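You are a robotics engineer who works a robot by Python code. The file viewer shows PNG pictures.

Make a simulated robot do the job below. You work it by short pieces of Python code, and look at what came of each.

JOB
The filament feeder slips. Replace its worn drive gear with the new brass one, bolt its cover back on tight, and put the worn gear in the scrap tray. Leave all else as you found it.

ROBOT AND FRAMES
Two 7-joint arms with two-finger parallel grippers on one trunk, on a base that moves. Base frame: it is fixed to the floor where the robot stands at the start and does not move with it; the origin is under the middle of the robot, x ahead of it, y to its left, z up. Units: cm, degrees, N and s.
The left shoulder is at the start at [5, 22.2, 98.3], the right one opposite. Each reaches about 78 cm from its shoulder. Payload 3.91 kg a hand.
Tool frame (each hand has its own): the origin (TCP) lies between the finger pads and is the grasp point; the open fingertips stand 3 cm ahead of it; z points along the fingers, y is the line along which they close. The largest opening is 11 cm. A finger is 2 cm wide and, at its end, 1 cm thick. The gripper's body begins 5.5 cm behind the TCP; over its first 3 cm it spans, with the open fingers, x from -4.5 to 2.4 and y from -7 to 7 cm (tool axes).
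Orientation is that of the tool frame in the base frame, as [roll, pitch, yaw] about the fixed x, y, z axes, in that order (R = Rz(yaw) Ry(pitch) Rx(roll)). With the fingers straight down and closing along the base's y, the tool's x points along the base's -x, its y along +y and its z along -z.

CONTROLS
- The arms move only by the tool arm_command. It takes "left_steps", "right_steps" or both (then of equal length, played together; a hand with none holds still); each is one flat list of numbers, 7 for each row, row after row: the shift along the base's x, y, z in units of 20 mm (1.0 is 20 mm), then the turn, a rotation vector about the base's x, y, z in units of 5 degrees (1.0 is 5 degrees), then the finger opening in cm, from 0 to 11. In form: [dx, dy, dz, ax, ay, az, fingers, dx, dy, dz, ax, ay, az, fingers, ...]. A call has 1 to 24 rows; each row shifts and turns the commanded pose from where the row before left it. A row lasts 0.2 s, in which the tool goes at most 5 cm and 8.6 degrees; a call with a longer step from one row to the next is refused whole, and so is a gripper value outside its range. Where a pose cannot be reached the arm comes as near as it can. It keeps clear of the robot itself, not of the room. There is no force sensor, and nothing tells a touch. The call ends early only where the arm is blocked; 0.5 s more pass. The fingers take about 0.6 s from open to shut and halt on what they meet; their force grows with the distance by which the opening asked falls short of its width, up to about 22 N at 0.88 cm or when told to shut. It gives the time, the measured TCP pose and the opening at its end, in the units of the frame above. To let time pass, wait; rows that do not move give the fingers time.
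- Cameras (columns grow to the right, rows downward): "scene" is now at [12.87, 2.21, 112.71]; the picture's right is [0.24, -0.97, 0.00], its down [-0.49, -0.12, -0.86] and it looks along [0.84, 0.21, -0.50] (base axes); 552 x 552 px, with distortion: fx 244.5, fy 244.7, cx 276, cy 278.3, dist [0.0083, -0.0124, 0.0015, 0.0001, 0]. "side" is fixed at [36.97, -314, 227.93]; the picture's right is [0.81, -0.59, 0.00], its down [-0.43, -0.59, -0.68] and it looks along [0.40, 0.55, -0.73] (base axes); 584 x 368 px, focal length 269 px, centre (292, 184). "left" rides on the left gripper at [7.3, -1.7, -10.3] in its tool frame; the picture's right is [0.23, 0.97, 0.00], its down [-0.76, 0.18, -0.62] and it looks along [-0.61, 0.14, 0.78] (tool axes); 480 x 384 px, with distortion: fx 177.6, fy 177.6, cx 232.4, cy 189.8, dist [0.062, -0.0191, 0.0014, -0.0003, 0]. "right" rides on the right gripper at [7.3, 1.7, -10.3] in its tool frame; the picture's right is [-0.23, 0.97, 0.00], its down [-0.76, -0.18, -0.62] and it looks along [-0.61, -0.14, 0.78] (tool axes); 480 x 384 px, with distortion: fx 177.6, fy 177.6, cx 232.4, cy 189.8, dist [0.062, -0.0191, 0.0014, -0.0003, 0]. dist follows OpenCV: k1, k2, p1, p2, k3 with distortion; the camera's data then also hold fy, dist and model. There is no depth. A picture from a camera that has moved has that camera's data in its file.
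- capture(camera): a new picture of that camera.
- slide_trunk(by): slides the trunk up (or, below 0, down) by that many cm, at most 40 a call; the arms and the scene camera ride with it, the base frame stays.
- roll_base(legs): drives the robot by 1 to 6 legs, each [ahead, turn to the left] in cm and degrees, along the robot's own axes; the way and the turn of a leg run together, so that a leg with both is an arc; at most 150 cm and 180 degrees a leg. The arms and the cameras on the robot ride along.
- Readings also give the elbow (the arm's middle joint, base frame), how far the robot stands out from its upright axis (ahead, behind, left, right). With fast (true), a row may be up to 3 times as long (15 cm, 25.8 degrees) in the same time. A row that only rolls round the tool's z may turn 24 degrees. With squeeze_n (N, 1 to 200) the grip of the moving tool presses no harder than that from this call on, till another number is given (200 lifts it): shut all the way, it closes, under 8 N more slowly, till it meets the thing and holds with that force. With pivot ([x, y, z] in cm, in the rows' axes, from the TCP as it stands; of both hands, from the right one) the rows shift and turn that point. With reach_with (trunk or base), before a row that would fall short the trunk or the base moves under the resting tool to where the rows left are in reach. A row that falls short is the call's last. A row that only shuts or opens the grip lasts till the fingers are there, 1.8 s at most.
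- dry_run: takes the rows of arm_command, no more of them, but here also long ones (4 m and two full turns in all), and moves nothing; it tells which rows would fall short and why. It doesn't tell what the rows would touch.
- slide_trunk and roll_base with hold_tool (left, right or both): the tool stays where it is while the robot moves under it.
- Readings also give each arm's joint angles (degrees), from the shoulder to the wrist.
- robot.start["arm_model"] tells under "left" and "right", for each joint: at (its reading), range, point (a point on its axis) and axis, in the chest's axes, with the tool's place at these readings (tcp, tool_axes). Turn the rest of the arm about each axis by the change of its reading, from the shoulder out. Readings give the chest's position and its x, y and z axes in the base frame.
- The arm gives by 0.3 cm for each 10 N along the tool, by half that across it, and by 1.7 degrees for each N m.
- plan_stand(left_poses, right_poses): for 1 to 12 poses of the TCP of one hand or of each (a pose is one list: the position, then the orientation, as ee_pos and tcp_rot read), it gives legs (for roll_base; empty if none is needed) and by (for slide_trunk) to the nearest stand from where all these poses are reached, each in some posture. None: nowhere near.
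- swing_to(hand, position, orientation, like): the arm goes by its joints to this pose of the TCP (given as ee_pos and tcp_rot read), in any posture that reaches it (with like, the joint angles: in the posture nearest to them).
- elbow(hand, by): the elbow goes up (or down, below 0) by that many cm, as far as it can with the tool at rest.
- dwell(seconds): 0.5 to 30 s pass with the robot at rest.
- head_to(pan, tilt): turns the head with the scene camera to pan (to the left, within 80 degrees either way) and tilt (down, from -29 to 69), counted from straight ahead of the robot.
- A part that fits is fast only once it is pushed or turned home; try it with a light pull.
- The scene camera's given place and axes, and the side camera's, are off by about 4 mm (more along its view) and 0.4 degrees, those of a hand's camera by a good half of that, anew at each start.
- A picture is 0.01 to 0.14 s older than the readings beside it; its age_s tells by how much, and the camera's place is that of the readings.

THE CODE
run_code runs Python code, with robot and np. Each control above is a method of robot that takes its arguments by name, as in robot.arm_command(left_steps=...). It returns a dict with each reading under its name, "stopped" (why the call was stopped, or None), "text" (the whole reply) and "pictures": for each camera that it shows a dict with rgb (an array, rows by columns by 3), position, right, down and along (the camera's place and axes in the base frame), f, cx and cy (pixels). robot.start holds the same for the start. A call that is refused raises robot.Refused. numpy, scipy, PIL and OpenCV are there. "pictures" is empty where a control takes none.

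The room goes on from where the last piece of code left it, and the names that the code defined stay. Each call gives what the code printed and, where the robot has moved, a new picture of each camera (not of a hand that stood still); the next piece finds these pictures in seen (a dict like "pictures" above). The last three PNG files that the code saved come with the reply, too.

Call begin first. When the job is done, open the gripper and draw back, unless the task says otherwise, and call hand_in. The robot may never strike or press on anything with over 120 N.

Request:
begin()

```text
The code runs in /workdir/runs/start0.
clock: 0.0
left_ee_pos: [48.67, 28.32, 102.76]
left_tcp_rot: [180.0, -0.1, 179.9]
left_opening: 11.0
left_joint angles: [117.1, 42.2, -88.1, 71.6, 103.7, -115.2, 32.8]
left_elbow: [25.72, 40.59, 109.19]
right_ee_pos: [31.44, -13.32, 100.52]
right_tcp_rot: [-180.0, 0.0, -180.0]
right_opening: 11.01
right_joint angles: [107.1, 37.4, -64.4, 114.5, -60.1, 115.2, -92.9]
right_elbow: [28.25, -38.87, 106.03]
trunk travel left (down, up): [-22.5, 25.7]
robot x, y, heading: [0.14, -0.33, -0.1]
stands out: [53.3, 29.3, 46.9, 45.7]
chest position: [-0.06, -0.08, 98.24]
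chest axes: [[1.0, 0.0, 0.0], [0.0, 1.0, 0.0], [0.0, 0.0, 1.0]]
head pan, tilt: [14.0, 30.3]
at 0 s; pictures: scene, right, left, side
```

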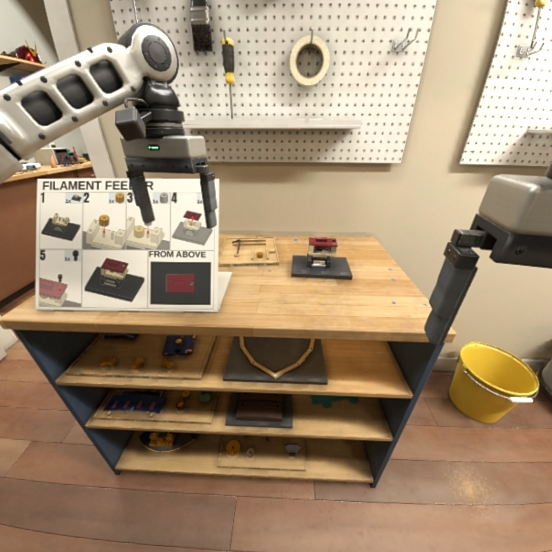

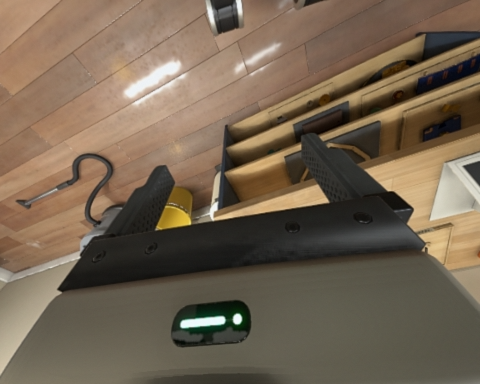

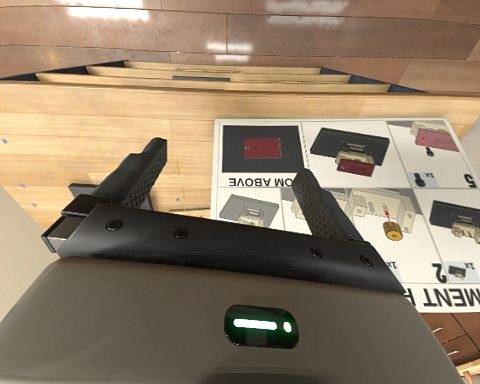

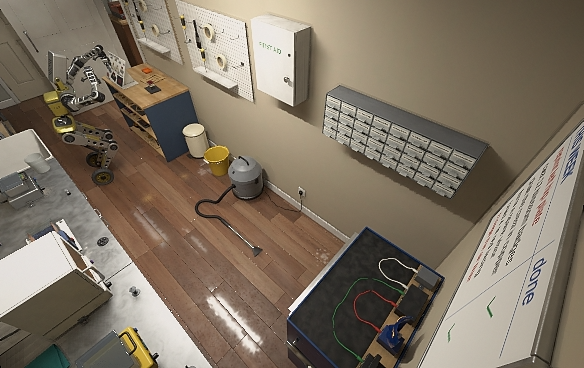

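```python
from PIL import Image
import cv2, time
print(robot.start.keys())
print(robot.start["arm_model"])
P=robot.start["pictures"]
for k,v in P.items():
    print(k,{a:b for a,b in v.items() if a!='rgb'})
def crop(rgb,x0,y0,x1,y1,s,name):
    im=Image.fromarray(rgb[y0:y1,x0:x1]).resize(((x1-x0)*s,(y1-y0)*s),Image.BICUBIC); im.save(name)
crop(P['scene']['rgb'],25,170,235,320,5,'a.png')
crop(P['scene']['rgb'],205,220,385,300,6,'b.png')
crop(P['left']['rgb'],200,100,480,320,4,'c.png')
```

```text
dict_keys(['stopped', 'text', 'clock', 'left_ee_pos', 'left_tcp_rot', 'left_opening', 'left_joint angles', 'left_elbow', 'right_ee_pos', 'right_tcp_rot', 'right_opening', 'right_joint angles', 'right_elbow', 'trunk travel left (down, up)', 'robot x, y, heading', 'stands out', 'chest position', 'chest axes', 'head pan, tilt', 'pictures', 'arm_model'])
{'left': {'at': [117.11, 42.24, -88.09, 71.61, 103.71, -115.17, 32.83], 'range': [[-66.0, 170.0], [-23.0, 147.0], [-147.0, 147.0], [2.0, 144.0], [-164.0, 164.0], [-115.0, 115.0], [-172.0, 172.0]], 'point': [[5.0, 15.78, 0.0], [5.0, 22.22, 0.0], [10.88, 28.23, 3.01], [25.78, 40.75, 10.71], [33.67, 37.98, 15.06], [48.58, 28.38, 23.38], [48.58, 28.38, 17.88]], 'axis': [[0.0, -1.0, 0.0], [-0.4557, 0.0, 0.8902], [-0.659, -0.6722, -0.3374], [0.4754, -0.0247, -0.8794], [-0.761, 0.4901, -0.4251], [-0.5416, -0.8406, 0.0003], [0.0003, 0.0002, 1.0]], 'slides': [False, False, False, False, False, False, False], 'tcp': [48.57, 28.37, 4.38], 'tool_axes': [[-1.0, -0.0006, 0.0003], [-0.0006, 1.0, -0.0002], [-0.0003, -0.0002, -1.0]]}, 'right': {'at': [107.08, 37.41, -64.42, 114.52, -60.14, 115.16, -92.89], 'range': [[-66.0, 170.0], [-23.0, 147.0], [-147.0, 147.0], [2.0, 144.0], [-164.0, 164.0], [-115.0, 115.0], [-172.0, 172.0]], 'point': [[5.0, -15.78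, 0.0], [5.0, -22.22, 0.0], [11.78, -27.65, 2.08], [28.39, -38.87, 8.09], [30.52, -31.05, 12.91], [31.43, -13.35, 21.24], [31.43, -13.35, 15.74]], 'axis': [[0.0, -1.0, 0.0], [0.2937, 0.0, -0.9559], [0.7592, -0.6076, 0.2333], [-0.5157, -0.343, 0.7851], [0.0461, 0.9039, 0.4252], [-0.9987, 0.0508, 0.0003], [-0.0003, -0.0001, -1.0]], 'slides': [False, False, False, False, False, False, False], 'tcp': [31.42, -13.35, 2.24], 'tool_axes': [[-1.0, 0.0004, 0.0003], [0.0004, 1.0, -0.0001], [-0.0003, -0.0001, -1.0]]}}
scene {'position': array([ 12.87,   2.21, 112.71]), 'right': array([ 0.2415, -0.9704,  0.    ]), 'down': array([-0.4897, -0.1219, -0.8634]), 'along': array([ 0.8378,  0.2085, -0.5046]), 'f': 244.5, 'cx': 276.0, 'cy': 278.3, 'fy': 244.7, 'dist': array([ 0.0083, -0.0124,  0.0015,  0.0001,  0.    ]), 'model': 'radial', 'age_s': 0.025}
right {'position': array([ 24.27, -11.61, 110.84]), 'right': array([2.269e-01, 9.740e-01, 3.000e-04]), 'down': array([ 0.7623, -0.1777,  0.6224]), 'along': array([ 0.6061, -0.141 , -0.7827]), 'f': 177.6, 'cx': 232.4, 'cy': 189.8, 'fy': 177.6, 'dist': array([ 0.062 , -0.0191,  0.0014, -0.0003,  0.    ]), 'model': 'radial', 'age_s': 0.048}
left {'position': array([ 41.36,  26.69, 112.97]), 'right': array([-2.285e-01,  9.735e-01,  1.000e-04]), 'down': array([0.7626, 0.1789, 0.6217]), 'along': array([ 0.6053,  0.1421, -0.7833]), 'f': 177.6, 'cx': 232.4, 'cy': 189.8, 'fy': 177.6, 'dist': array([ 0.062 , -0.0191,  0.0014, -0.0003,  0.    ]), 'model': 'radial', 'age_s': 0.043}
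side {'position': array([  36.97, -314.  ,  227.93]), 'right': array([ 0.806 , -0.5919,  0.    ]), 'down': array([-0.4329, -0.5895, -0.682 ]), 'along': array([ 0.4037,  0.5496, -0.7314]), 'f': 268.7, 'cx': 292.0, 'cy': 184.0, 'age_s': 0.102}
at 0 s; pictures: a.png, b.png, c.png
```

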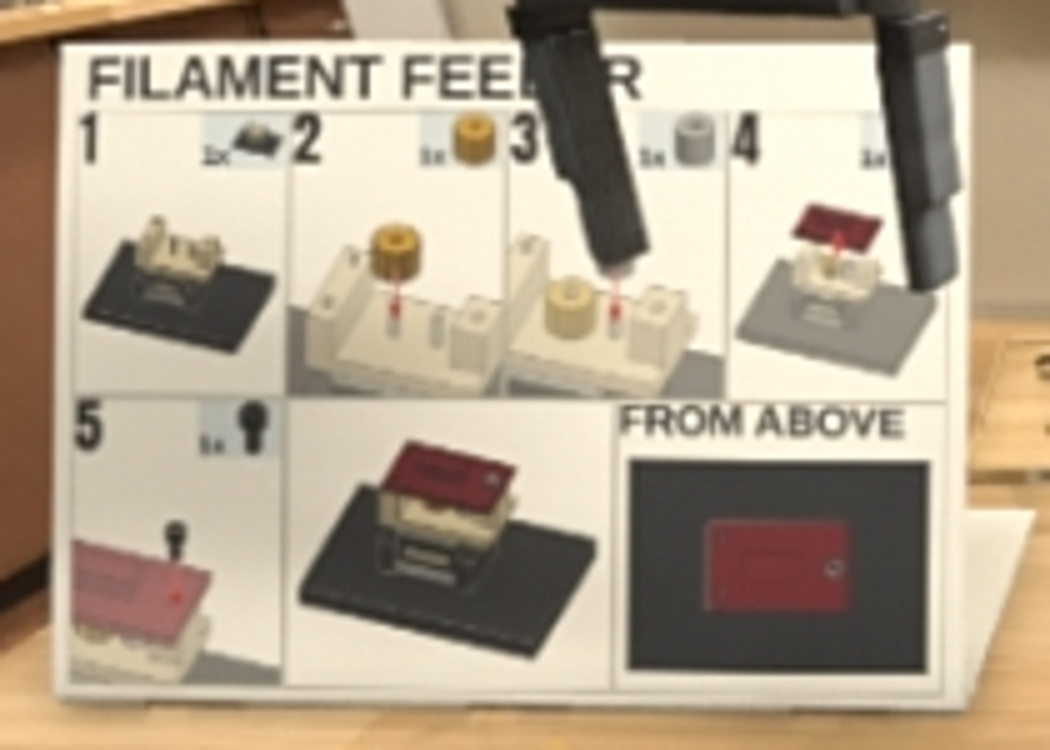

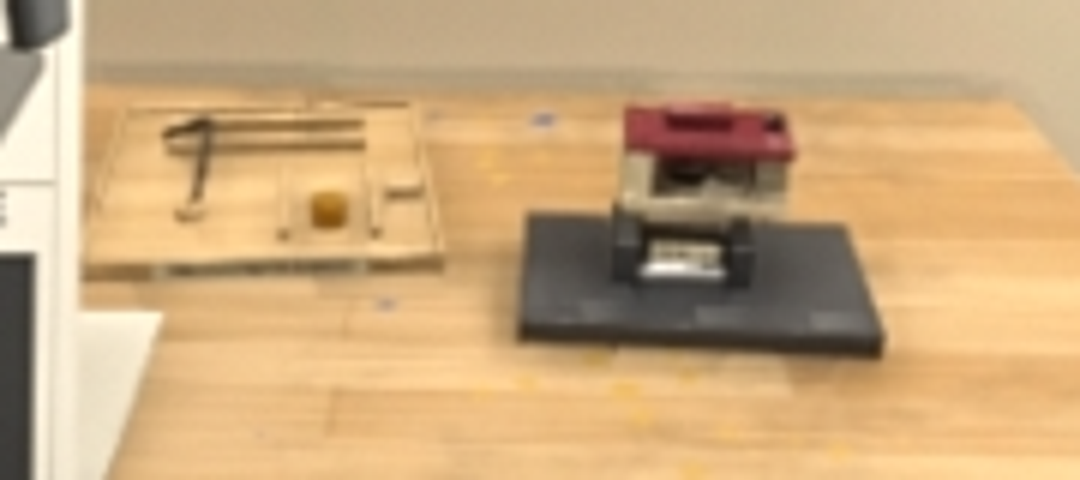

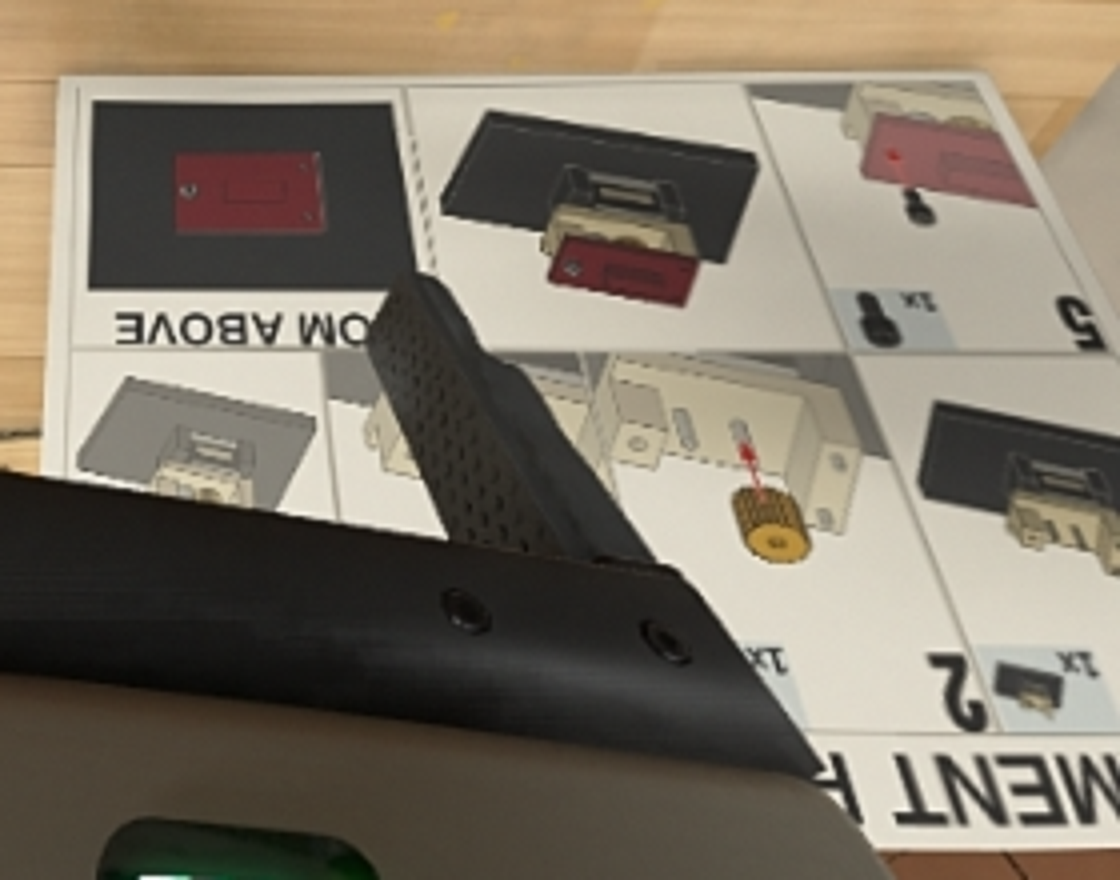

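```python
from scipy.spatial.transform import Rotation as Rot
np.set_printoptions(precision=2,suppress=True,linewidth=150)
def K(c): return np.array([[c['f'],0,c['cx']],[0,c.get('fy',c['f']),c['cy']],[0,0,1.]])
def D(c): return np.array(c.get('dist',np.zeros(5)),float)
def Rc(c): 
    M=np.array([c['right'],c['down'],c['along']],float); U,_,V=np.linalg.svd(M); return U@V
def ray(c,u,v):
    p=cv2.undistortPointsIter(np.array([[[u,v]]],float),K(c),D(c),None,None,(3,50,1e-9))[0,0]
    d=Rc(c).T@np.array([p[0],p[1],1]); return np.array(c['position'],float),d/np.linalg.norm(d)
def onz(c,u,v,z):
    o,d=ray(c,u,v); return o+d*(z-o[2])/d[2]
def proj(c,P):
    P=np.atleast_2d(np.array(P,float)); q=(P-c['position'])@Rc(c).T
    r,_=cv2.projectPoints(q.reshape(-1,1,3),np.zeros(3),np.zeros(3),K(c),D(c)); r=r.reshape(-1,2)
    return r[0] if len(r)==1 else r
def tri(obs):
    A=np.zeros((3,3));b=np.zeros(3)
    for c,u,v in obs:
        o,d=ray(c,u,v);M=np.eye(3)-np.outer(d,d);A+=M;b+=M@o
    p=np.linalg.solve(A,b)
    return p,[np.round(proj(c,p)-[u,v],1).tolist() for c,u,v in obs]
S=P['scene'];L=P['left'];Rr=P['right']
# card bottom-right corner, bottom-left corner
print(tri([(S,217.5,310.5),(L,215,119)]))
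print(tri([(S,36,309.5),(L,446.5,118)]))
print(tri([(S,217.5,310.5),(Rr,430,220)]))
for z in (70,75,80):
    print(z,[onz(S,*p,z) for p in [(2,321),(455,335),(373,236),(292,276),(352,279),(346,257),(293,255),(279,264),(274,237)]])
```

```text
(array([52.38, 25.81, 78.48]), [[-0.6, 0.3], [-0.7, 0.4]])
(array([43.01, 66.84, 78.33]), [[-0.8, -0.2], [-1.2, 0.1]])
(array([59.54, 25.52, 79.56]), [[12.8, -20.4], [4.2, -26.2]])
70 [array([44.1 , 86.05, 70.  ]), array([ 67.59, -29.9 ,  70.  ]), array([135.3 , -16.44,  70.  ]), array([86.7 , 14.78, 70.  ]), array([89.66, -5.64, 70.  ]), array([107.33,  -3.62,  70.  ]), array([104.  ,  17.64,  70.  ]), array([94.63, 21.37, 70.  ]), array([122.2 ,  30.42,  70.  ])]
75 [array([40.44, 76.24, 75.  ]), array([ 61.18, -26.14,  75.  ]), array([120.97, -14.26,  75.  ]), array([78.05, 13.31, 75.  ]), array([80.67, -4.73, 75.  ]), array([96.27, -2.93, 75.  ]), array([93.33, 15.84, 75.  ]), array([85.06, 19.13, 75.  ]), array([109.4 ,  27.12,  75.  ])]
80 [array([36.79, 66.42, 80.  ]), array([ 54.78, -22.38,  80.  ]), array([106.64, -12.07,  80.  ]), array([69.41, 11.84, 80.  ]), array([71.68, -3.81, 80.  ]), array([85.21, -2.25, 80.  ]), array([82.67, 14.03, 80.  ]), array([75.49, 16.88, 80.  ]), array([96.6 , 23.82, 80.  ])]
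at 0 s; pictures: none, as the robot has not moved
```

```python
crop(P['side']['rgb'],40,20,240,190,5,'a.png')
r=robot.slide_trunk(by=22); print(r['text'])
```

```text
clock: 3.4
left_ee_pos: [48.56, 28.37, 124.51]
left_tcp_rot: [180.0, -0.1, 179.9]
left_opening: 11.0
left_joint angles: [117.3, 42.1, -88.1, 71.4, 103.8, -115.3, 32.8]
left_elbow: [25.88, 40.87, 130.9]
right_ee_pos: [31.36, -13.35, 122.44]
right_tcp_rot: [-180.0, -0.1, -180.0]
right_opening: 11.01
right_joint angles: [107.1, 37.3, -64.3, 114.3, -60.1, 115.3, -92.9]
right_elbow: [28.3, -38.8, 128.62]
trunk travel left (down, up): [-44.5, 3.7]
robot x, y, heading: [0.14, -0.33, -0.1]
stands out: [53.3, 29.3, 46.8, 45.7]
chest position: [0.11, -0.01, 120.1]
chest axes: [[1.0, 0.0, 0.0], [0.0, 1.0, 0.0], [0.0, 0.0, 1.0]]
head pan, tilt: [14.0, 30.3]
at 3 s; pictures: scene, right, left, side, a.png
```

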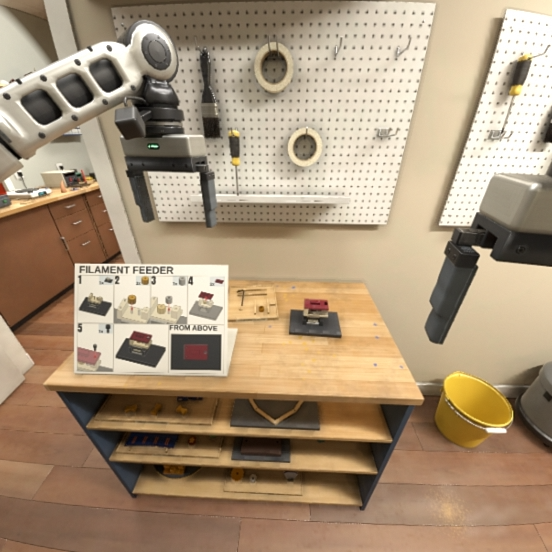

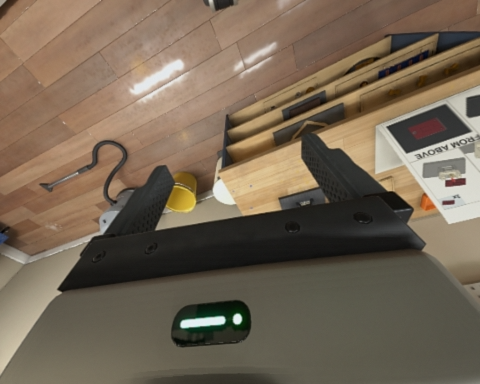

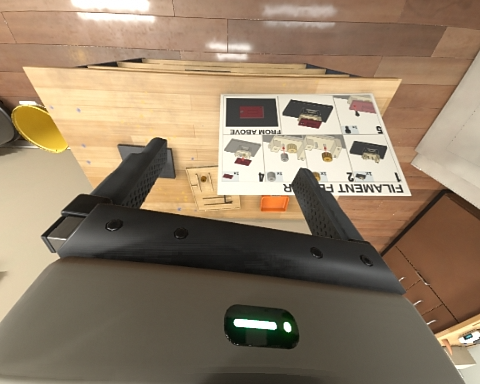

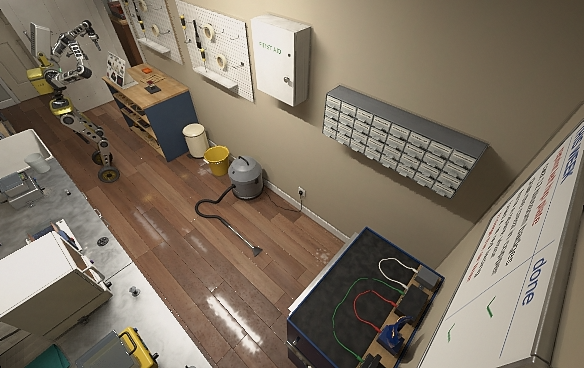

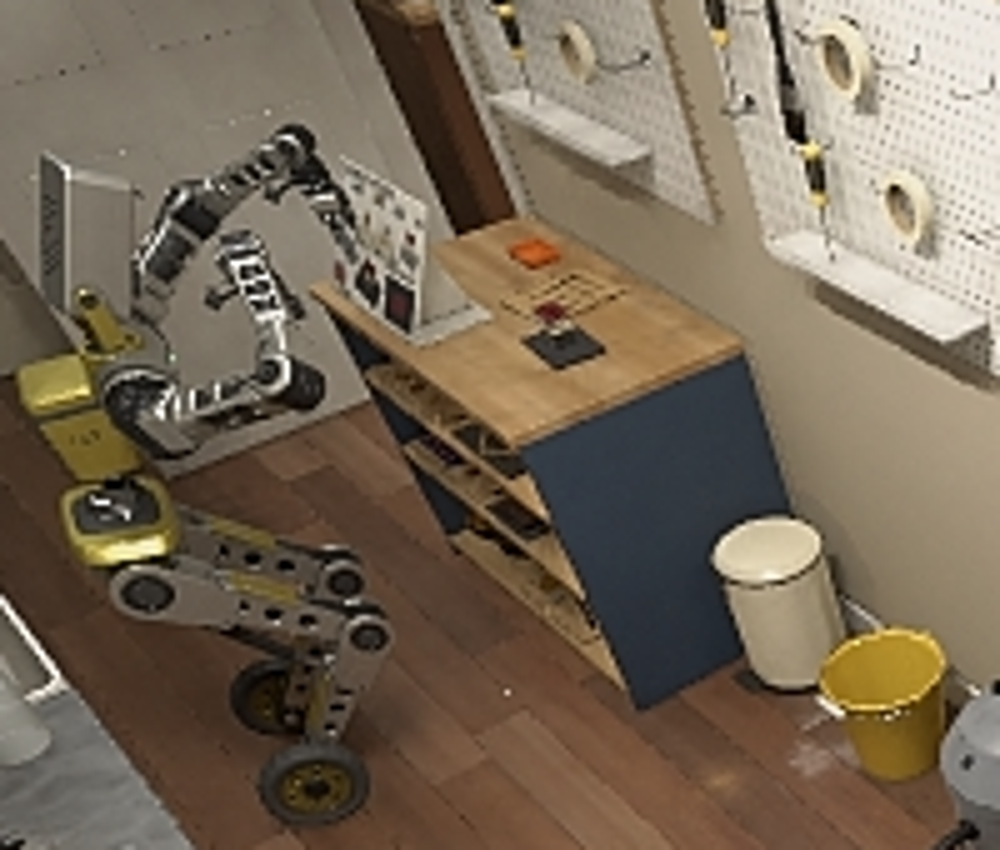

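```python
S2=seen['scene'];L2=seen['left']
crop(S2['rgb'],65,255,245,385,6,'a.png')
crop(L2['rgb'],100,80,420,230,4,'b.png')
print('card TR',tri([(S,219,178.5),(S2,228.5,265),(L2,218,195)]))
print('card TL',tri([(S,37,178.5),(S2,74,264),(L2,411,196)]))
print('bench FR',tri([(S,456,333),(S2,423,399),(L2,23,67)]))
print('bench FL',tri([(S,1,320),(S2,44,384),(L2,402,79)]))
print('bench BR',tri([(S,373,236),(S2,363,282)]))
print('plate FL',tri([(S,291.5,275.5),(S2,289,333),(L2,173,149)]))
print('plate FR',tri([(S,352,277),(S2,341.5,335),(L2,118,144)]))
print('gear',tri([(S,259.8,254),(S2,261.5,308),(L2,204,178)]))
print('cover',tri([(S,323,242),(S2,316,304)]))
print('scrap',onz(L2,275,203,79))
```

```text
card TR (array([ 67.22,  29.1 , 104.19]), [[-0.2, 0.4], [-0.2, -0.3], [-0.4, 0.0]])
card TL (array([ 57.59,  70.12, 104.36]), [[-0.3, 0.4], [0.5, -0.5], [0.3, -0.3]])
bench FR (array([ 58.16, -24.34,  77.97]), [[-0.1, -0.2], [0.5, -0.2], [0.7, -0.2]])
bench FL (array([38.53, 72.12, 77.68]), [[-2.3, 0.0], [0.3, 0.0], [-1.5, 0.8]])
bench BR (array([113.93, -13.11,  77.46]), [[-0.2, -0.0], [0.2, 0.0]])
plate FL (array([72.48, 12.69, 78.3 ]), [[-0.6, 0.1], [-0.1, 0.4], [-0.7, 0.4]])
plate FR (array([74.19, -3.97, 79.43]), [[0.1, -0.7], [-0.1, 0.9], [0.0, 0.4]])
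gear (array([80.85, 24.62, 80.04]), [[-0.5, -0.2], [-0.1, 0.6], [-0.5, 0.5]])
cover (array([79.59,  5.1 , 86.46]), [[-0.4, -0.0], [0.3, 0.0]])
scrap [87.34 55.9  79.  ]
at 3 s; pictures: a.png, b.png
```

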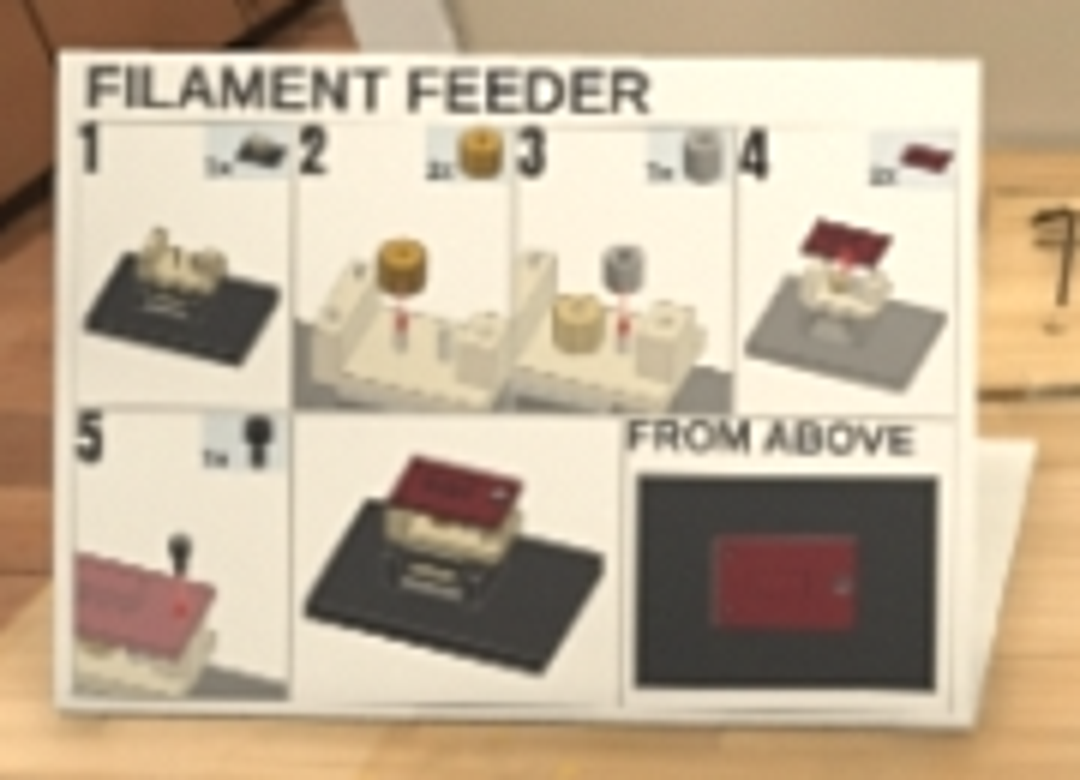

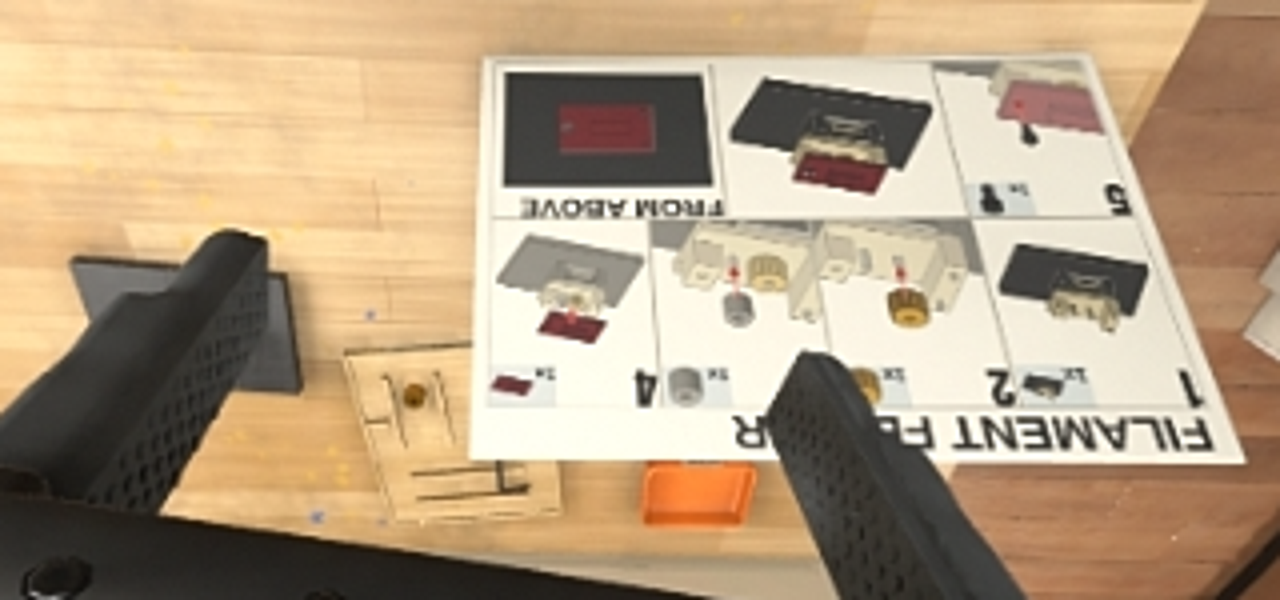

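```python
def ony(c,u,v,y):
    o,d=ray(c,u,v); return o+d*(y-o[1])/d[1]
sd=P['side']
for nm,p in dict(wheel=(103,177),wheelL=(96,160),knee=(113,147),kneeL=(109,136),kneefront=(118,147),hip=(70,139),wheelfront=(114,177),wheelbot=(105,185)).items():
    print(nm,[ony(sd,*p,y) for y in (-25,-20,-15,15,20)])
print(proj(sd,[[58.16,-24.34,77.97],[38.5,72,77.7],[113.9,-13.1,77.5]]))
crop(seen['side']['rgb'],10,0,210,200,5,'a.png')
```

```text
wheel [array([ -7.78, -25.  ,  17.77]), array([ -8.55, -20.  ,  14.13]), array([ -9.33, -15.  ,  10.5 ]), array([-13.97,  15.  , -11.32]), array([-14.75,  20.  , -14.95])]
wheelL [array([ -3.71, -25.  ,  40.54]), array([ -4.42, -20.  ,  37.3 ]), array([ -5.12, -15.  ,  34.06]), array([-9.34, 15.  , 14.61]), array([-10.05,  20.  ,  11.36])]
knee [array([ 16.21, -25.  ,  48.21]), array([ 15.85, -20.  ,  45.1 ]), array([ 15.49, -15.  ,  41.99]), array([13.34, 15.  , 23.34]), array([12.98, 20.  , 20.23])]
kneeL [array([ 18.42, -25.  ,  61.43]), array([ 18.1 , -20.  ,  58.55]), array([ 17.78, -15.  ,  55.67]), array([15.86, 15.  , 38.39]), array([15.53, 20.  , 35.51])]
kneefront [array([ 20.26, -25.  ,  46.26]), array([ 19.97, -20.  ,  43.12]), array([ 19.68, -15.  ,  39.97]), array([17.95, 15.  , 21.12]), array([17.66, 20.  , 17.97])]
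hip [array([-11.24, -25.  ,  71.11]), array([-12.07, -20.  ,  68.4 ]), array([-12.9 , -15.  ,  65.68]), array([-17.91,  15.  ,  49.4 ]), array([-18.74,  20.  ,  46.69])]
wheelfront [array([  1.05, -25.  ,  12.45]), array([  0.43, -20.  ,   8.72]), array([ -0.19, -15.  ,   4.99]), array([ -3.92,  15.  , -17.38]), array([ -4.54,  20.  , -21.1 ])]
wheelbot [array([-10.88, -25.  ,   6.84]), array([-11.71, -20.  ,   3.02]), array([-12.54, -15.  ,  -0.81]), array([-17.5 ,  15.  , -23.76]), array([-18.33,  20.  , -27.58])]
[[142.48 108.79]
 [102.75  79.27]
 [190.2   89.22]]
at 3 s; pictures: a.png
```

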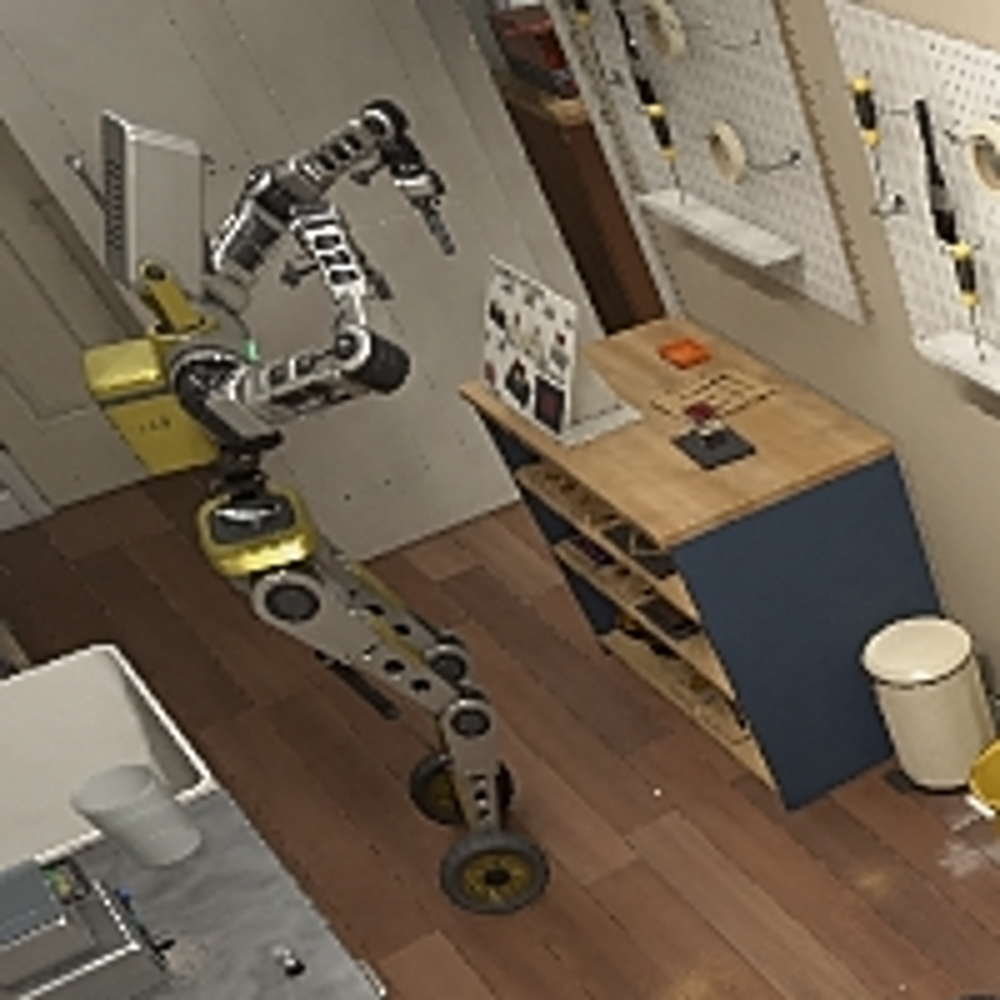

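```python
r=robot.roll_base(legs=[[24,11.5]]); print(r['text'])
r=robot.head_to(pan=0,tilt=45); print(r['text'])
```

```text
clock: 5.5
left_ee_pos: [65.33, 39.97, 124.68]
left_tcp_rot: [180.0, -0.1, -168.3]
left_opening: 11.0
left_joint angles: [117.3, 42.1, -88.1, 71.4, 103.8, -115.3, 32.8]
left_elbow: [40.62, 47.61, 130.91]
right_ee_pos: [56.95, -4.29, 122.48]
right_tcp_rot: [-180.0, -0.1, -168.2]
right_opening: 11.01
right_joint angles: [107.2, 37.3, -64.3, 114.3, -60.0, 115.4, -92.9]
right_elbow: [59.31, -29.9, 128.21]
trunk travel left (down, up): [-44.3, 3.9]
robot x, y, heading: [23.58, 2.61, 11.8]
stands out: [53.3, 29.3, 46.8, 45.6]
chest position: [23.54, 2.34, 120.11]
chest axes: [[0.9793, 0.2025, -0.0004], [-0.2025, 0.9793, -0.0001], [0.0003, 0.0002, 1.0]]
head pan, tilt: [14.0, 30.3]
clock: 6.7
left_ee_pos: [65.34, 39.98, 124.71]
left_tcp_rot: [180.0, -0.1, -168.3]
left_opening: 11.0
left_joint angles: [117.3, 42.1, -88.1, 71.3, 103.8, -115.4, 32.8]
left_elbow: [40.74, 47.5, 130.89]
right_ee_pos: [56.98, -4.3, 122.5]
right_tcp_rot: [-180.0, -0.1, -168.2]
right_opening: 11.01
right_joint angles: [107.2, 37.3, -64.3, 114.3, -60.0, 115.4, -92.9]
right_elbow: [59.45, -29.95, 128.26]
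trunk travel left (down, up): [-44.3, 3.9]
robot x, y, heading: [23.63, 2.62, 11.8]
stands out: [53.3, 29.3, 46.8, 45.7]
chest position: [23.57, 2.34, 120.11]
chest axes: [[0.9793, 0.2026, 0.0], [-0.2026, 0.9793, 0.0], [0.0, 0.0, 1.0]]
head pan, tilt: [0.1, 44.9]
at 7 s; pictures: scene, right, left, side
```

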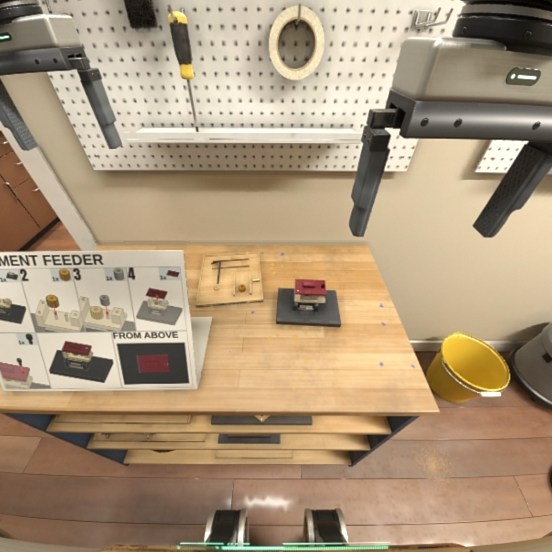

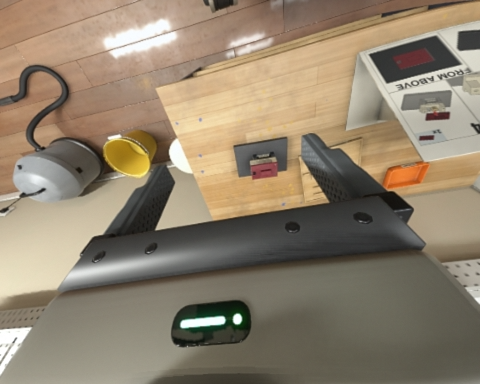

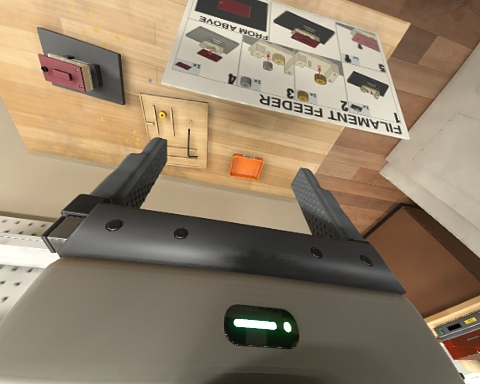

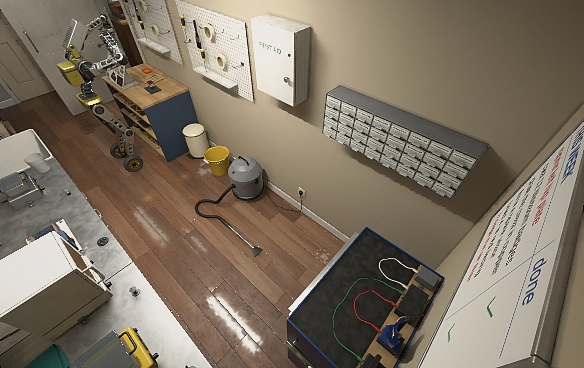

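```python
ST={}
def upd(r):
    for k,v in r.items():
        if k not in('pictures','text'): ST[k]=v
    return r
upd(r)
def pose(h):
    return np.array(ST[h+'_ee_pos'],float), Rot.from_euler('xyz',ST[h+'_tcp_rot'],degrees=True).as_matrix()
def Rd(psi,tilt=0,roll=0):
    # fingers down; psi: heading of -x tool; tilt>0: fingers lean along that heading
    return (Rot.from_euler('z',psi,degrees=True)*Rot.from_euler('y',-tilt,degrees=True)*Rot.from_euler('x',roll,degrees=True)).as_matrix()@np.diag([-1.,1,-1])
def rpy(R): return Rot.from_matrix(R).as_euler('xyz',degrees=True)
OP={'left':11.,'right':11.}
def mkrows(h,p=None,R=None,op=None,step=3.0,rstep=7.0,frm=None):
    p0,R0=frm if frm is not None else pose(h)
    dp=np.zeros(3) if p is None else np.array(p,float)-p0
    rv=np.zeros(3) if R is None else Rot.from_matrix(R@R0.T).as_rotvec(degrees=True)
    n=int(max(1,np.ceil(np.linalg.norm(dp)/step),np.ceil(np.linalg.norm(rv)/rstep)))
    o=OP[h] if op is None else op
    return [list(dp/n/2)+list(rv/n/5)+[o] for i in range(n)]
def flat(rows): return [float(x) for r_ in rows for x in r_]
def show(h):
    p,R=pose(h); print(h,'t',ST['clock'],'pos',p,'rpy',ST[h+'_tcp_rot'],'open',ST[h+'_opening'],'J',ST[h+'_joint angles'],'elb',ST[h+'_elbow'],'stopped',ST['stopped'])
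def send(h,rows,**kw):
    for i in range(0,len(rows),24):
        r=upd(robot.arm_command(**{h+'_steps':flat(rows[i:i+24])},**kw))
        OP[h]=rows[min(i+23,len(rows)-1)][6]
        if r['stopped']: print('STOP',r['text']); break
    return r
def move(h,p=None,R=None,op=None,step=3.0,rstep=7.0,quiet=False,**kw):
    r=send(h,mkrows(h,p,R,op,step,rstep),**kw)
    if not quiet: show(h)
    return r
def dry(h,p=None,R=None):
    rows=mkrows(h,p,R,None,8,15)
    r=robot.dry_run(**{h+'_steps':flat(rows)}); print(r['text']); return r
def cap(cam):
    r=robot.capture(camera=cam); upd(r); return r['pictures'][cam]
def view(c,name,box=None,s=3,flip=False):
    rgb=c['rgb']
    if box is None: box=(0,0,rgb.shape[1],rgb.shape[0])
    x0,y0,x1,y1=[int(b) for b in box]
    x0=max(x0,0);y0=max(y0,0);x1=min(x1,rgb.shape[1]);y1=min(y1,rgb.shape[0])
    im=cv2.resize(rgb[y0:y1,x0:x1],None,fx=s,fy=s,interpolation=cv2.INTER_CUBIC)
    st=10 if s>=6 else (20 if s>=3 else 50)
    for u in range((x0//st+1)*st,x1,st):
        X=int((u-x0+.5)*s); cv2.line(im,(X,0),(X,8),(0,255,255),1); cv2.putText(im,str(u),(X-12,20),0,0.4,(0,255,255),1)
    for v in range((y0//st+1)*st,y1,st):
        Y=int((v-y0+.5)*s); cv2.line(im,(0,Y),(8,Y),(0,255,255),1); cv2.putText(im,str(v),(10,Y+4),0,0.4,(0,255,255),1)
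    Image.fromarray(im).save(name)
print(rpy(Rd(11.8)))
view(seen['left'],'a.png',(20,10,280,200),5)
r=upd(robot.slide_trunk(by=-8)); print(r['text'])
dry('right',[77,3,97],Rd(11.8))
```

```text
[-180.     0.  -168.2]
clock: 8.2
left_ee_pos: [65.34, 39.99, 116.76]
left_tcp_rot: [180.0, -0.1, -168.3]
left_opening: 11.0
left_joint angles: [117.6, 41.9, -88.3, 71.2, 103.9, -115.4, 32.7]
left_elbow: [40.64, 47.32, 122.84]
right_ee_pos: [57.02, -4.37, 114.59]
right_tcp_rot: [-180.0, -0.1, -168.2]
right_opening: 11.01
right_joint angles: [107.3, 37.2, -64.3, 114.1, -59.9, 115.5, -92.9]
right_elbow: [59.13, -29.98, 120.35]
trunk travel left (down, up): [-36.3, 11.9]
robot x, y, heading: [23.63, 2.62, 11.8]
stands out: [53.3, 29.3, 46.7, 45.6]
chest position: [23.53, 2.47, 112.15]
chest axes: [[0.9793, 0.2026, 0.0001], [-0.2026, 0.9793, 0.0], [-0.0001, 0.0, 1.0]]
head pan, tilt: [0.1, 44.9]
every row is in reach
at 8 s; pictures: scene, right, left, side, a.png
```

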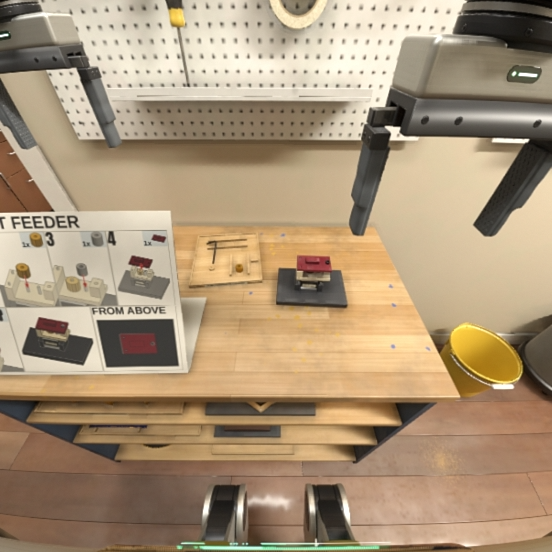

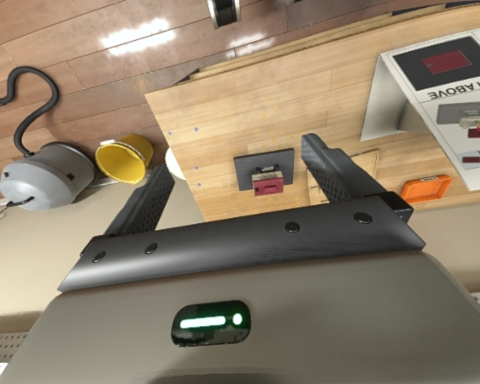

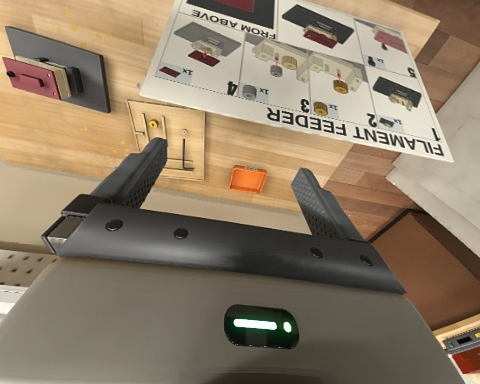

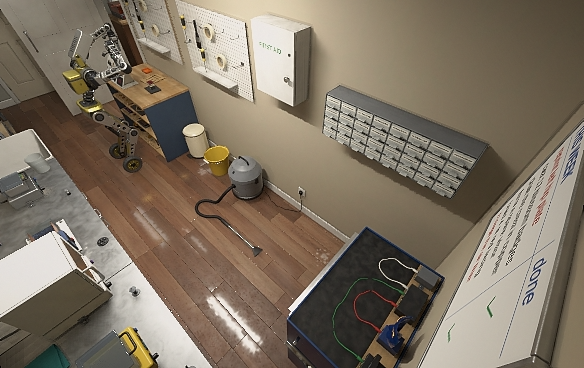

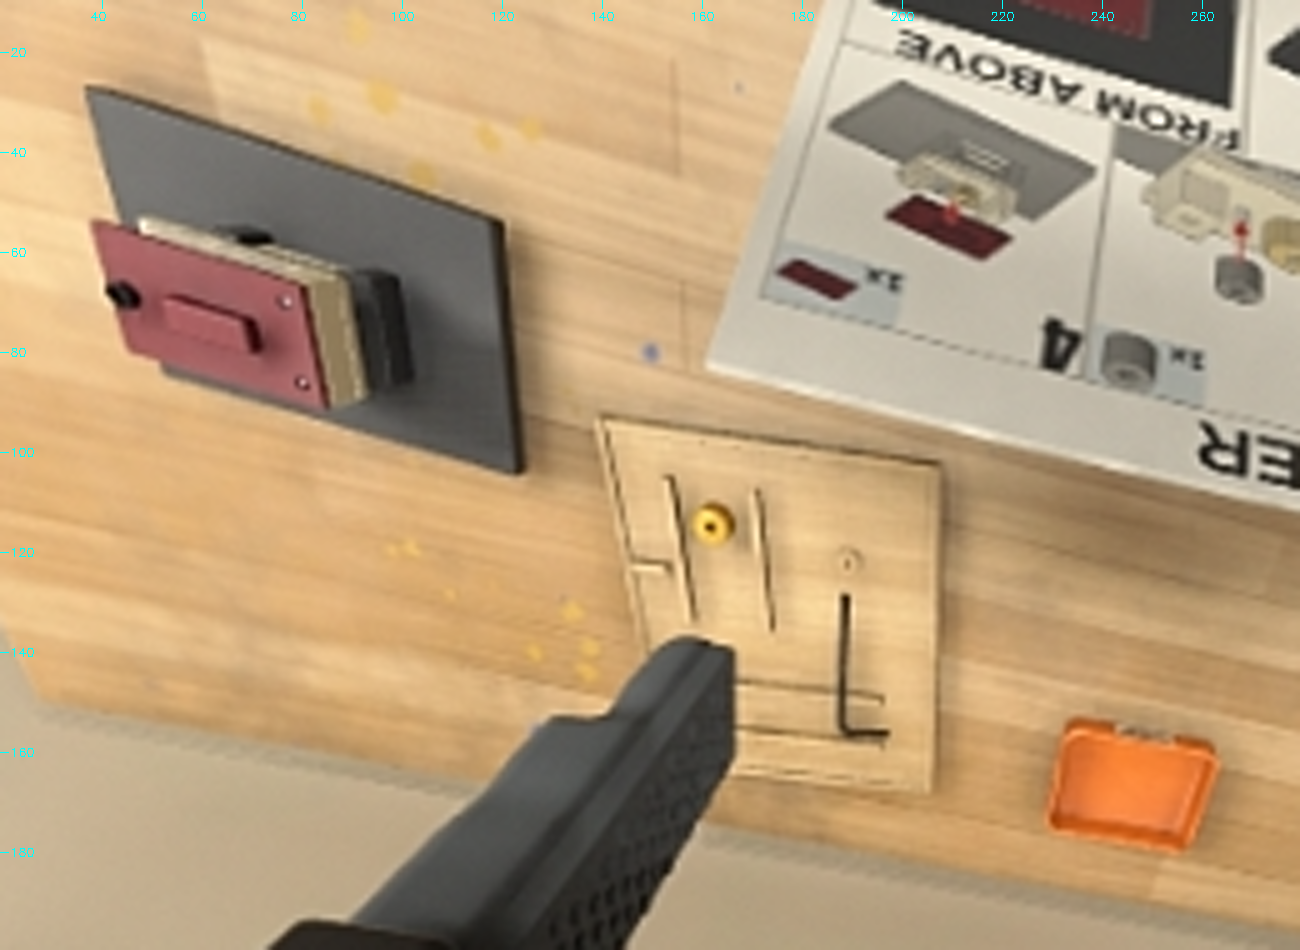

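```python
move('right',[77,3,97],Rd(11.8))
F1=cap('right'); view(F1,'a.png',(140,60,340,230),6)
```

```text
right t 10.7 pos [76.69  2.9  96.99] rpy [-180.0, -0.2, -168.2] open 11.01 J [96.6, 22.7, -92.9, 75.4, -84.0, 91.3, -127.4] elb [62.17, -22.03, 115.07] stopped None
at 11 s; pictures: scene, right, side, a.png
```

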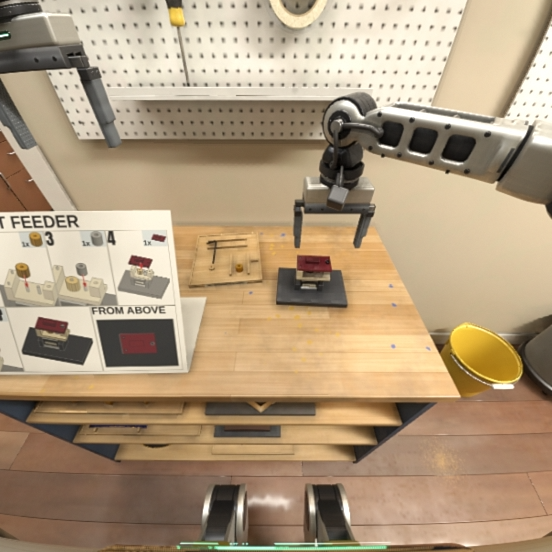

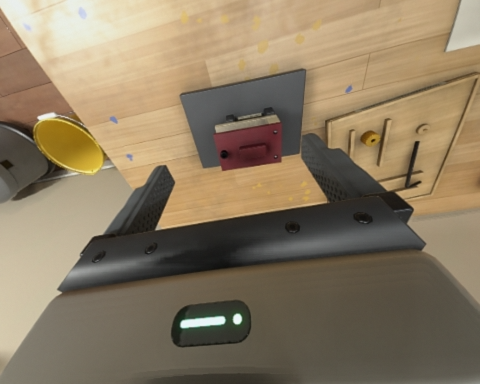

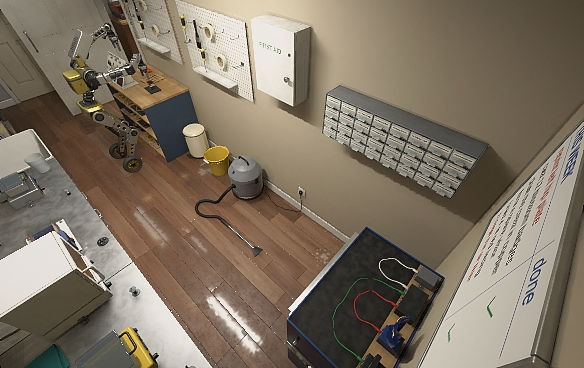

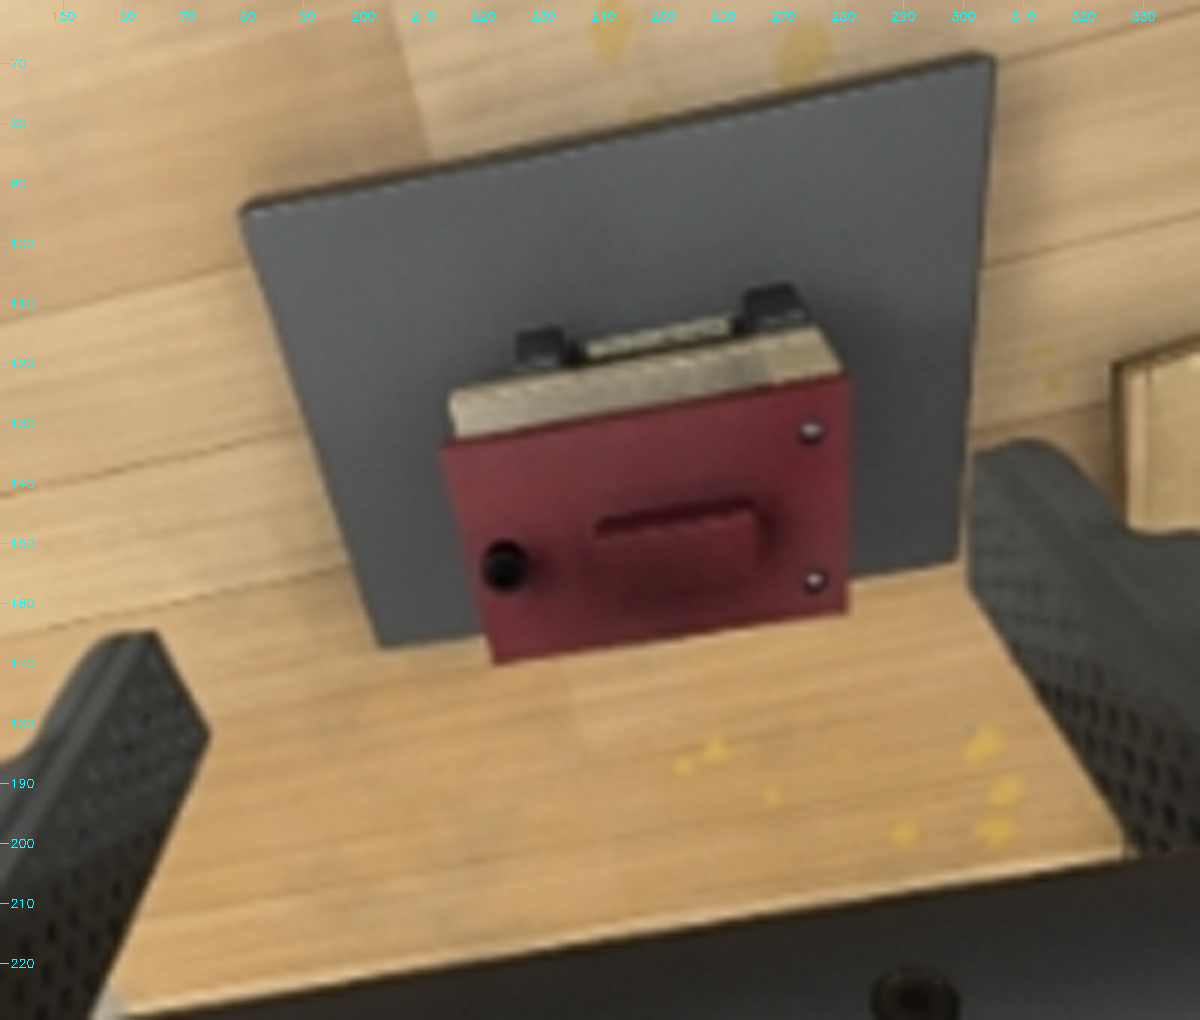

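```python
upd(robot.dwell(seconds=1)); show('right')
S3=cap('scene')
nv=np.array([np.cos(np.radians(11.5)),np.sin(np.radians(11.5)),0]); tv=np.array([-nv[1],nv[0],0])
for z in (40,45,50,55): 
    p=onz(S3,226,486,z); q=onz(S3,325,486,z); print(z,p@nv,p@tv,q@nv,q@tv)
for nm,uv,z in (('top',(250,400),77.8),('sh1',(230,422),60),('sh2',(230,442),40),('sh3',(230,461),10)):
    print(nm,onz(S3,*uv,z)@nv)
print(tri([(S2,250,436),(S3,235,422)]))
F2=cap('right')
print('gear',tri([(F2,370.5,137.5),(L2,204,178.5),(S3,239,267)]))
print('bolt',tri([(F2,223.7,153.5),(S3,327.5,261)]))
for h,p in (('right',[82,25,84]),('left',[82,25,84]),('left',[88,56,88])):
    print(h,robot.plan_stand(**{h+'_poses':[p+list(rpy(Rd(11.8)))]})['text'])
view(F2,'a.png',(320,60,480,210),7)
```

```text
right t 11.7 pos [76.69  2.88 97.04] rpy [-180.0, -0.1, -168.2] open 11.01 J [96.7, 22.8, -92.8, 75.5, -84.0, 91.3, -127.4] elb [62.17, -22.03, 115.07] stopped None
40 42.86094688044268 10.879390334656362 42.99174939007384 -15.19104567176752
45 42.441912822365445 10.095182807709543 42.56494703946594 -14.426943660382946
50 42.022878764288194 9.31097528076273 42.13814468885804 -13.662841648998379
55 41.60384470621096 8.526767753815912 41.711342338250155 -12.898739637613808
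top 51.49471542003515
sh1 52.653612341283704
sh2 52.7180698894048
sh3 52.65622285316919
(array([52.16, 20.04, 51.01]), [[1.7, 0.5], [-2.0, -0.4]])
gear (array([81.42, 24.72, 79.44]), [[0.3, 0.2], [-0.2, 0.3], [-0.2, 0.6]])
bolt (array([79.24,  1.83, 87.68]), [[1.3, -0.0], [0.7, 0.1]])
right legs: [[0.0, -63.4], [-16.77, 0.0], [0.0, 123.4]]
by: -10.0
left legs: [[-7.5, 0.0], [0.0, -60.0]]
by: -10.0
left legs: None
by: None
at 12 s; pictures: scene, side, a.png
```

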